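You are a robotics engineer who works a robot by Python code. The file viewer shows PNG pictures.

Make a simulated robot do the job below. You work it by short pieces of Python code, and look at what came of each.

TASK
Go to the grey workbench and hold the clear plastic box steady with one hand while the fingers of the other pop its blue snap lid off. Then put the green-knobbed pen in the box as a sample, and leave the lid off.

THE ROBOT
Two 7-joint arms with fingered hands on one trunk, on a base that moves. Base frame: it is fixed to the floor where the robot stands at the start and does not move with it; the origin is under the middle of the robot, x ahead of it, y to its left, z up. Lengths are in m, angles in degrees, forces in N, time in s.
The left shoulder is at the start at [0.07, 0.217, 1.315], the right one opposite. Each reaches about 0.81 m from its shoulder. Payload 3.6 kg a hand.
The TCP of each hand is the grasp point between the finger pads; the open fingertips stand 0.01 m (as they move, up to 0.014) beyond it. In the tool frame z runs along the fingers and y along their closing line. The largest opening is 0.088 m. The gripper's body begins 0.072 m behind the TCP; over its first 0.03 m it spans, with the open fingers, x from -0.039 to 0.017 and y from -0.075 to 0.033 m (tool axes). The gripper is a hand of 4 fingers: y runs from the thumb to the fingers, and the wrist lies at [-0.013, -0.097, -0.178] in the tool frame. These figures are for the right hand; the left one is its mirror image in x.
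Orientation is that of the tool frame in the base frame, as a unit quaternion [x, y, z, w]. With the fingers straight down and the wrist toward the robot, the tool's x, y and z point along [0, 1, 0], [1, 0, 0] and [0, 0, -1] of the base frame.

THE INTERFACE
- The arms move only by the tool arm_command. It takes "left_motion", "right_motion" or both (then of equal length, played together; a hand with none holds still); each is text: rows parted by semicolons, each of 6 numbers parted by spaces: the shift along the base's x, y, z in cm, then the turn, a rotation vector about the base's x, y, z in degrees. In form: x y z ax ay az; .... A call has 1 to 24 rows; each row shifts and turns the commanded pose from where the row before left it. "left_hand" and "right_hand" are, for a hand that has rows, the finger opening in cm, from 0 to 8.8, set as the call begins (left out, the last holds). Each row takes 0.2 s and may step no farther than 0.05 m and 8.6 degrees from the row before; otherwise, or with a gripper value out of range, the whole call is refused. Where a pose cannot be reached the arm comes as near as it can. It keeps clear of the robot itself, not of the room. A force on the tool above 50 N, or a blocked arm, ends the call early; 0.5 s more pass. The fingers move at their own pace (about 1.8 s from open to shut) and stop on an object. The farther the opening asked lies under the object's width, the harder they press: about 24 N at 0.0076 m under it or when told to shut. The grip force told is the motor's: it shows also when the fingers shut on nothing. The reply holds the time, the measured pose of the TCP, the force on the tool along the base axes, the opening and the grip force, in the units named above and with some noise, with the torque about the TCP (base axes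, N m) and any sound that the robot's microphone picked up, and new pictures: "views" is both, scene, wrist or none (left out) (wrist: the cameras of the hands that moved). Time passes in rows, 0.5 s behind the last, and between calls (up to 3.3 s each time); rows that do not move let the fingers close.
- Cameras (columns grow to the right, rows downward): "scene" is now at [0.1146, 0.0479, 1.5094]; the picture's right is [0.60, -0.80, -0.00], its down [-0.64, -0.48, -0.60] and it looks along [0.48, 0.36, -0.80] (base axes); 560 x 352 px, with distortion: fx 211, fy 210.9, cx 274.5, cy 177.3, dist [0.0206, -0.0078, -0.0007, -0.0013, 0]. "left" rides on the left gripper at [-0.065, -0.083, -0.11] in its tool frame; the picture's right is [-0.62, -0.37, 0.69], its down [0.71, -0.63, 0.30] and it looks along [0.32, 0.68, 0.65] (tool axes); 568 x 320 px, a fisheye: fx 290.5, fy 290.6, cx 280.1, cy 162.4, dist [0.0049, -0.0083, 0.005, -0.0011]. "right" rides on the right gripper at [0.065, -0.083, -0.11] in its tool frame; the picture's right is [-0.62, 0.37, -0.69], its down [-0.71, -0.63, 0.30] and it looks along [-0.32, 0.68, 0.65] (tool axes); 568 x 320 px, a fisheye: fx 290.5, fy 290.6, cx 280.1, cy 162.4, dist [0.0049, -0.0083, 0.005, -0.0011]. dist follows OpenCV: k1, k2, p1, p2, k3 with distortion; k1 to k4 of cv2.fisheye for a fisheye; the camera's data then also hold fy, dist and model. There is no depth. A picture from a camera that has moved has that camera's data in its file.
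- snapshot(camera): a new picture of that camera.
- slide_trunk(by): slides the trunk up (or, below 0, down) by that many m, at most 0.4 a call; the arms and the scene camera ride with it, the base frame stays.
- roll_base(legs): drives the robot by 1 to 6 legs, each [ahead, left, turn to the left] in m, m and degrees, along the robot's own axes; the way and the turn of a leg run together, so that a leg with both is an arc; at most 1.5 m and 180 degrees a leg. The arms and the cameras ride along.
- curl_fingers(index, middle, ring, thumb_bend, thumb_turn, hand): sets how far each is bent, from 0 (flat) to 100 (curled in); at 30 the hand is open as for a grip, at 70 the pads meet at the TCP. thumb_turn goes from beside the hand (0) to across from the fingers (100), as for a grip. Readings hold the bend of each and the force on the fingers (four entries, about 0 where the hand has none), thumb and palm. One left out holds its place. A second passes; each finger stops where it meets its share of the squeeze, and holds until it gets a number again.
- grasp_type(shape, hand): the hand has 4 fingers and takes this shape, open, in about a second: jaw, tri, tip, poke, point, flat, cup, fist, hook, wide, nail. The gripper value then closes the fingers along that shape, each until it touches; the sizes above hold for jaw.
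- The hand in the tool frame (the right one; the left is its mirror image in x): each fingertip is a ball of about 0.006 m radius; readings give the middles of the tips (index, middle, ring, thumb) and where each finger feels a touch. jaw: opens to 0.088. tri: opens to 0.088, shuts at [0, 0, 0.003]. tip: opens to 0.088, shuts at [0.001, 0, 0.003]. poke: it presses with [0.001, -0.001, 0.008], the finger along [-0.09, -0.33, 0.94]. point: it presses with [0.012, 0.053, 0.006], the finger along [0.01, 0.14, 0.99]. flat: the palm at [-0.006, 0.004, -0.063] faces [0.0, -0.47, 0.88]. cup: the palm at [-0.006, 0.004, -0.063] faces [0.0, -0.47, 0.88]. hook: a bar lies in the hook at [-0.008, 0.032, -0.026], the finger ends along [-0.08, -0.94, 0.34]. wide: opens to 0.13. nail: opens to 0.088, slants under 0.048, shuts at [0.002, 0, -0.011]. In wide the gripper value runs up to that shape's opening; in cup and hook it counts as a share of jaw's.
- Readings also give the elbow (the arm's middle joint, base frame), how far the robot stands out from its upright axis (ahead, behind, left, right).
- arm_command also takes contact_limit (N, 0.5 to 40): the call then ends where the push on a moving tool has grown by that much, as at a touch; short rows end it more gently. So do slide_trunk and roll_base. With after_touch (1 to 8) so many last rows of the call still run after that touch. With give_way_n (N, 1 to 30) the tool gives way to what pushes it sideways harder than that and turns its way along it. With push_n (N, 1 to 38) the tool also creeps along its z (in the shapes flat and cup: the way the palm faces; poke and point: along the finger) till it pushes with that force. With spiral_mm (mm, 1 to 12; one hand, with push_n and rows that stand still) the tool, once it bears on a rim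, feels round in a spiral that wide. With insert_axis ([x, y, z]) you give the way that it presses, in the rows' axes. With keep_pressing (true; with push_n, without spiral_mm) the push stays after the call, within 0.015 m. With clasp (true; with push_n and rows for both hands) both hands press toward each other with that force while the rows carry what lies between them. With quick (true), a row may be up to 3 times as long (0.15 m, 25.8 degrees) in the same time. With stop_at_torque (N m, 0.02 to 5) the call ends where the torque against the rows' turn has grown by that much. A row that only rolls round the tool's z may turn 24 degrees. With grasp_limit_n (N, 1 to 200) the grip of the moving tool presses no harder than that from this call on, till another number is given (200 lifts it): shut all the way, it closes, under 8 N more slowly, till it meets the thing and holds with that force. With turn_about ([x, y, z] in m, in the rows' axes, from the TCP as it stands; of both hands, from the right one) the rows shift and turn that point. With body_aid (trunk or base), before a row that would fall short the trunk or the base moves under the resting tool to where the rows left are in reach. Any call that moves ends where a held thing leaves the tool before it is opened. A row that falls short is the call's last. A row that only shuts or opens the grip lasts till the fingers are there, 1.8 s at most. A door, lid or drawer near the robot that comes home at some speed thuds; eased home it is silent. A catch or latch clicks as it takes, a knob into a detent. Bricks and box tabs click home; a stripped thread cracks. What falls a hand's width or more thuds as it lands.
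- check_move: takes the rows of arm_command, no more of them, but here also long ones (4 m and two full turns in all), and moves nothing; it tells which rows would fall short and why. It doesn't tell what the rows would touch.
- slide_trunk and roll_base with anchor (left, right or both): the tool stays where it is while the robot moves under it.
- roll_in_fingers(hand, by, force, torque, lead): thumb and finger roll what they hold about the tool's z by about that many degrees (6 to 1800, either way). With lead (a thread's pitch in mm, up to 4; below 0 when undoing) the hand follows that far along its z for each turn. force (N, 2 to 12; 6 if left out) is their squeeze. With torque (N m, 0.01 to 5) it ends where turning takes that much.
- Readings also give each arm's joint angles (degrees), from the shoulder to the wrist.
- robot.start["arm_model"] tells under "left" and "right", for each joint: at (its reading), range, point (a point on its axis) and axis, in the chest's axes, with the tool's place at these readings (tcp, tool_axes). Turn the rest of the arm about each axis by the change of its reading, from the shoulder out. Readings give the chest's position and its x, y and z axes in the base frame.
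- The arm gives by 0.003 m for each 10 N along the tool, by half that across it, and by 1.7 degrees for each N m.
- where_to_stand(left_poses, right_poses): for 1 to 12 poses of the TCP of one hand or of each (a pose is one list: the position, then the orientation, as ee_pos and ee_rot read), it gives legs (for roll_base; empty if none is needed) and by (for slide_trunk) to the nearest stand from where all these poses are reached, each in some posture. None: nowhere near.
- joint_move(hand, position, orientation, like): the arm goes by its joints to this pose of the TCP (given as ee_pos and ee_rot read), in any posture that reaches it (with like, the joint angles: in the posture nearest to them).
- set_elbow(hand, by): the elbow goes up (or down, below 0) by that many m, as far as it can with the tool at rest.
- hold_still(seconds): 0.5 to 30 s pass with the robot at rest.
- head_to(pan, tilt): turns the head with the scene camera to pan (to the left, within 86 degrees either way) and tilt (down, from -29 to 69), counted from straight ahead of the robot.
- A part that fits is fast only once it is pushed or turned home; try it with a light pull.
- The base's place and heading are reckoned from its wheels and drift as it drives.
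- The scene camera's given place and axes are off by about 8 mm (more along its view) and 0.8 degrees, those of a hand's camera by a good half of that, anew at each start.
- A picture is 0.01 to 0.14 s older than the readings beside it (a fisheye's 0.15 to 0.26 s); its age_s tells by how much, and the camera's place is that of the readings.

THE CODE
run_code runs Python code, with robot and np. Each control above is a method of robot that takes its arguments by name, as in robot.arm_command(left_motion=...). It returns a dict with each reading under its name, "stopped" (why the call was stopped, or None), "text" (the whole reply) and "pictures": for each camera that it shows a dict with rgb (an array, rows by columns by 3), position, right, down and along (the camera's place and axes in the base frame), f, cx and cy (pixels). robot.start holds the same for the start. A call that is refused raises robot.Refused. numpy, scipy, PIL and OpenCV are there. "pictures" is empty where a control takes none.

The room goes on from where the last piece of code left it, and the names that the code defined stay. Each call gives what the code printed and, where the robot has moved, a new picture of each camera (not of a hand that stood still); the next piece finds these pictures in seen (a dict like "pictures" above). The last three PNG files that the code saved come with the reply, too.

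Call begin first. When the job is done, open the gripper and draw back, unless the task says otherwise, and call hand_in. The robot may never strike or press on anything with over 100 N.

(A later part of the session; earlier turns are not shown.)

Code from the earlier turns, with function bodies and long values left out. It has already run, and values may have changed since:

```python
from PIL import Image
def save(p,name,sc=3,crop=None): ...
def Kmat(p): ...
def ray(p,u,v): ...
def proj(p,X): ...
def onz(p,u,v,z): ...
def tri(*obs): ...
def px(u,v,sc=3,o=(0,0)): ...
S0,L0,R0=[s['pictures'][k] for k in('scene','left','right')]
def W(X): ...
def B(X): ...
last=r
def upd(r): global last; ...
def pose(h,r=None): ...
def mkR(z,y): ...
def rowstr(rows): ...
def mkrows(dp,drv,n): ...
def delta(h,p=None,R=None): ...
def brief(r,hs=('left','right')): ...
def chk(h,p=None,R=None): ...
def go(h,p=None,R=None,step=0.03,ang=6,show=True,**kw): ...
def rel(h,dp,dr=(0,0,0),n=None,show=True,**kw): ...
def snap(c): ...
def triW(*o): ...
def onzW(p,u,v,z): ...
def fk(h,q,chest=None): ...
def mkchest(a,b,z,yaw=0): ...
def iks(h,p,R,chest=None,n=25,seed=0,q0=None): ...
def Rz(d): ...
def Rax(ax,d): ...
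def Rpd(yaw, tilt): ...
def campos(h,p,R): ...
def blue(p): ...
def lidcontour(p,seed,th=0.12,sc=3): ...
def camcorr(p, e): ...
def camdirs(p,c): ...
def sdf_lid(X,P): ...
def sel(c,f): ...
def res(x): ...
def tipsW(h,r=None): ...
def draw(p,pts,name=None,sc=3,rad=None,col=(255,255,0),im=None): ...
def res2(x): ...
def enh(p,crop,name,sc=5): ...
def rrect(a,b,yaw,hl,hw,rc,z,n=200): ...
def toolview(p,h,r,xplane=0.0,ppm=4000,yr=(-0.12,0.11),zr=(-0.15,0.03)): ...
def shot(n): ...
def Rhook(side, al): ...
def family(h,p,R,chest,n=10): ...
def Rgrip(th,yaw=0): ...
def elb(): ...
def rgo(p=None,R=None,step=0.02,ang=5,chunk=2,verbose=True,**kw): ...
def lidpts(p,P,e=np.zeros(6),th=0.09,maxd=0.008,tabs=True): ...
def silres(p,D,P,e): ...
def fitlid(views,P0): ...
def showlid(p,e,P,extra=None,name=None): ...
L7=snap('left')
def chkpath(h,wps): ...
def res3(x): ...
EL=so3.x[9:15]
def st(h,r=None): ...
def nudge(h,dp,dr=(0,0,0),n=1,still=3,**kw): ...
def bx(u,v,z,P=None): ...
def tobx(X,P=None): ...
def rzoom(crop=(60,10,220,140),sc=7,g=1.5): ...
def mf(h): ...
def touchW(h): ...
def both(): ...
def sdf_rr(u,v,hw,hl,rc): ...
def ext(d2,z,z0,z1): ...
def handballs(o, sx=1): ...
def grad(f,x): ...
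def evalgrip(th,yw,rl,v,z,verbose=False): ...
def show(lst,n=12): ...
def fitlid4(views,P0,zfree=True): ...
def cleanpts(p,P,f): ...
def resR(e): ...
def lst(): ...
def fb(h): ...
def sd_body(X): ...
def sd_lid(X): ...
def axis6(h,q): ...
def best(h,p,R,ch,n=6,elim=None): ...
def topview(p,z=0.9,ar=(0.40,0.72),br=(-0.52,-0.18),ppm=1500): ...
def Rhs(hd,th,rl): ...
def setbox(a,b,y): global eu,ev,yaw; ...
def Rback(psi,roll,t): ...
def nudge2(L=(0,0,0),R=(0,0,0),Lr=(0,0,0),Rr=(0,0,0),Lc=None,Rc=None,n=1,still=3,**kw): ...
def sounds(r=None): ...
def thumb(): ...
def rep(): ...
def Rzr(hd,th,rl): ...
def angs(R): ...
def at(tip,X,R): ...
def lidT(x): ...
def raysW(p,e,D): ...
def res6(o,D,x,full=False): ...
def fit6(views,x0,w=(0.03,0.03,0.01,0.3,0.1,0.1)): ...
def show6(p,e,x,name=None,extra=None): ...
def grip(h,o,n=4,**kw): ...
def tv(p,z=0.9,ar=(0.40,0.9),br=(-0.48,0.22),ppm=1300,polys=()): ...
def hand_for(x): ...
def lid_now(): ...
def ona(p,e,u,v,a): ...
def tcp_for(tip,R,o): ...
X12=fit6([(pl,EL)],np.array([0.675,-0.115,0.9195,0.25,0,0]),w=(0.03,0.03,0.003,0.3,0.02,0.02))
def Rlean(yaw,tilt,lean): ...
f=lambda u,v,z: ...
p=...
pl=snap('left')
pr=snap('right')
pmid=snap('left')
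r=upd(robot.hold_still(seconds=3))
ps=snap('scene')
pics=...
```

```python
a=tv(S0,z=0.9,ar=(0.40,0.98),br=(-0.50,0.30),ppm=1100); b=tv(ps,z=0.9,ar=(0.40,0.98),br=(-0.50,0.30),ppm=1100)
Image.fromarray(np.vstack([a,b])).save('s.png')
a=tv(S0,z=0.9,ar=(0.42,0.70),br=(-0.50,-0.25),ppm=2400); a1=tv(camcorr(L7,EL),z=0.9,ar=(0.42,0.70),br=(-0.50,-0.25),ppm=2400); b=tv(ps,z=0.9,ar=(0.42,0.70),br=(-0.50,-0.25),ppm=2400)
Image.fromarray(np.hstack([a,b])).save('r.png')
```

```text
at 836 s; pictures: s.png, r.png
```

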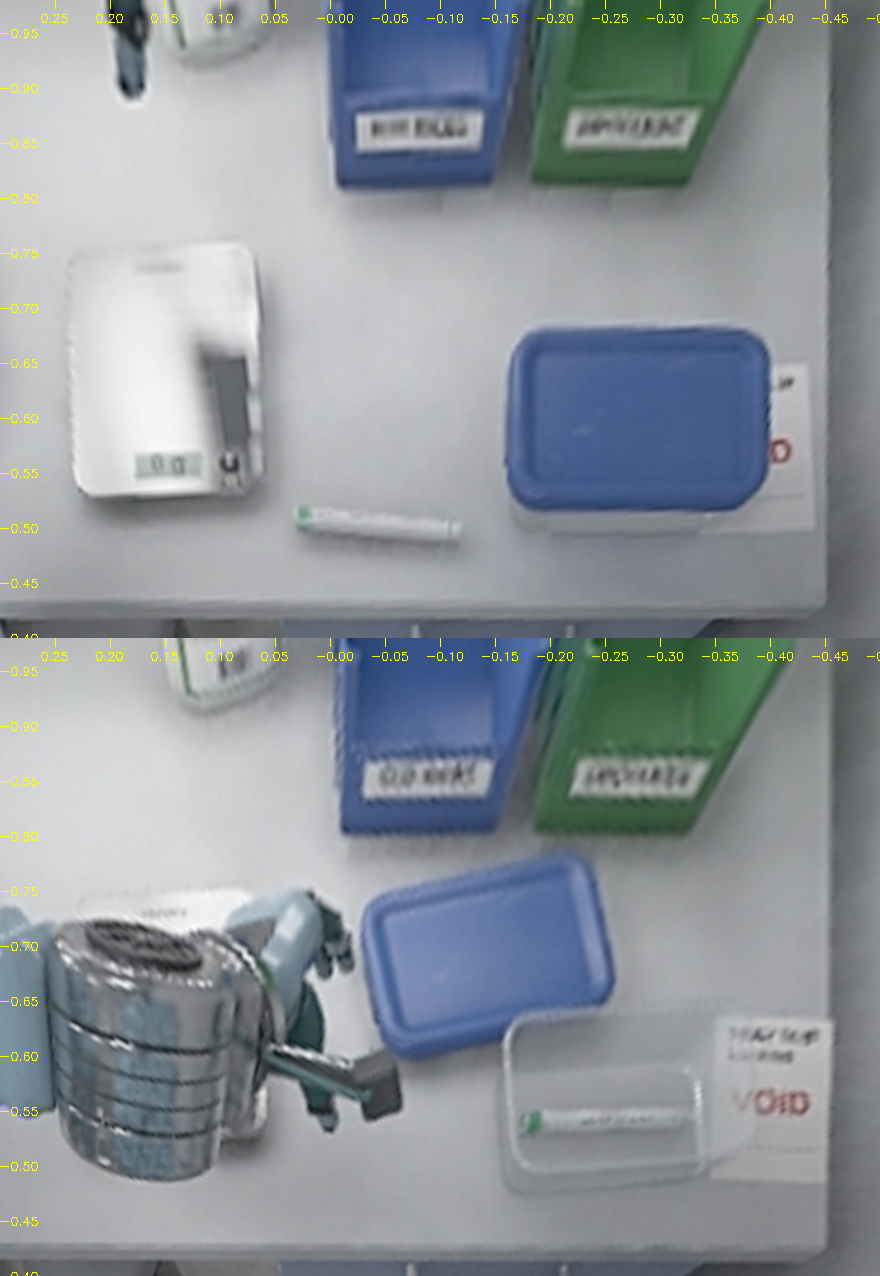

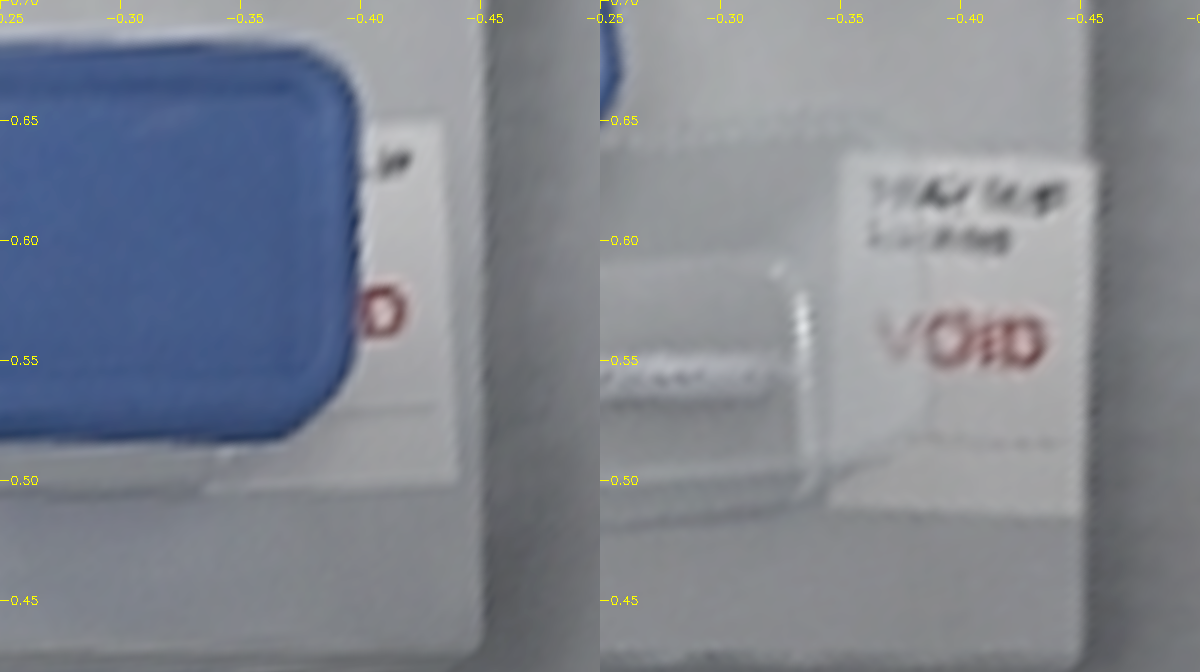

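Request:
hand_in()

```text
Handed in.
```

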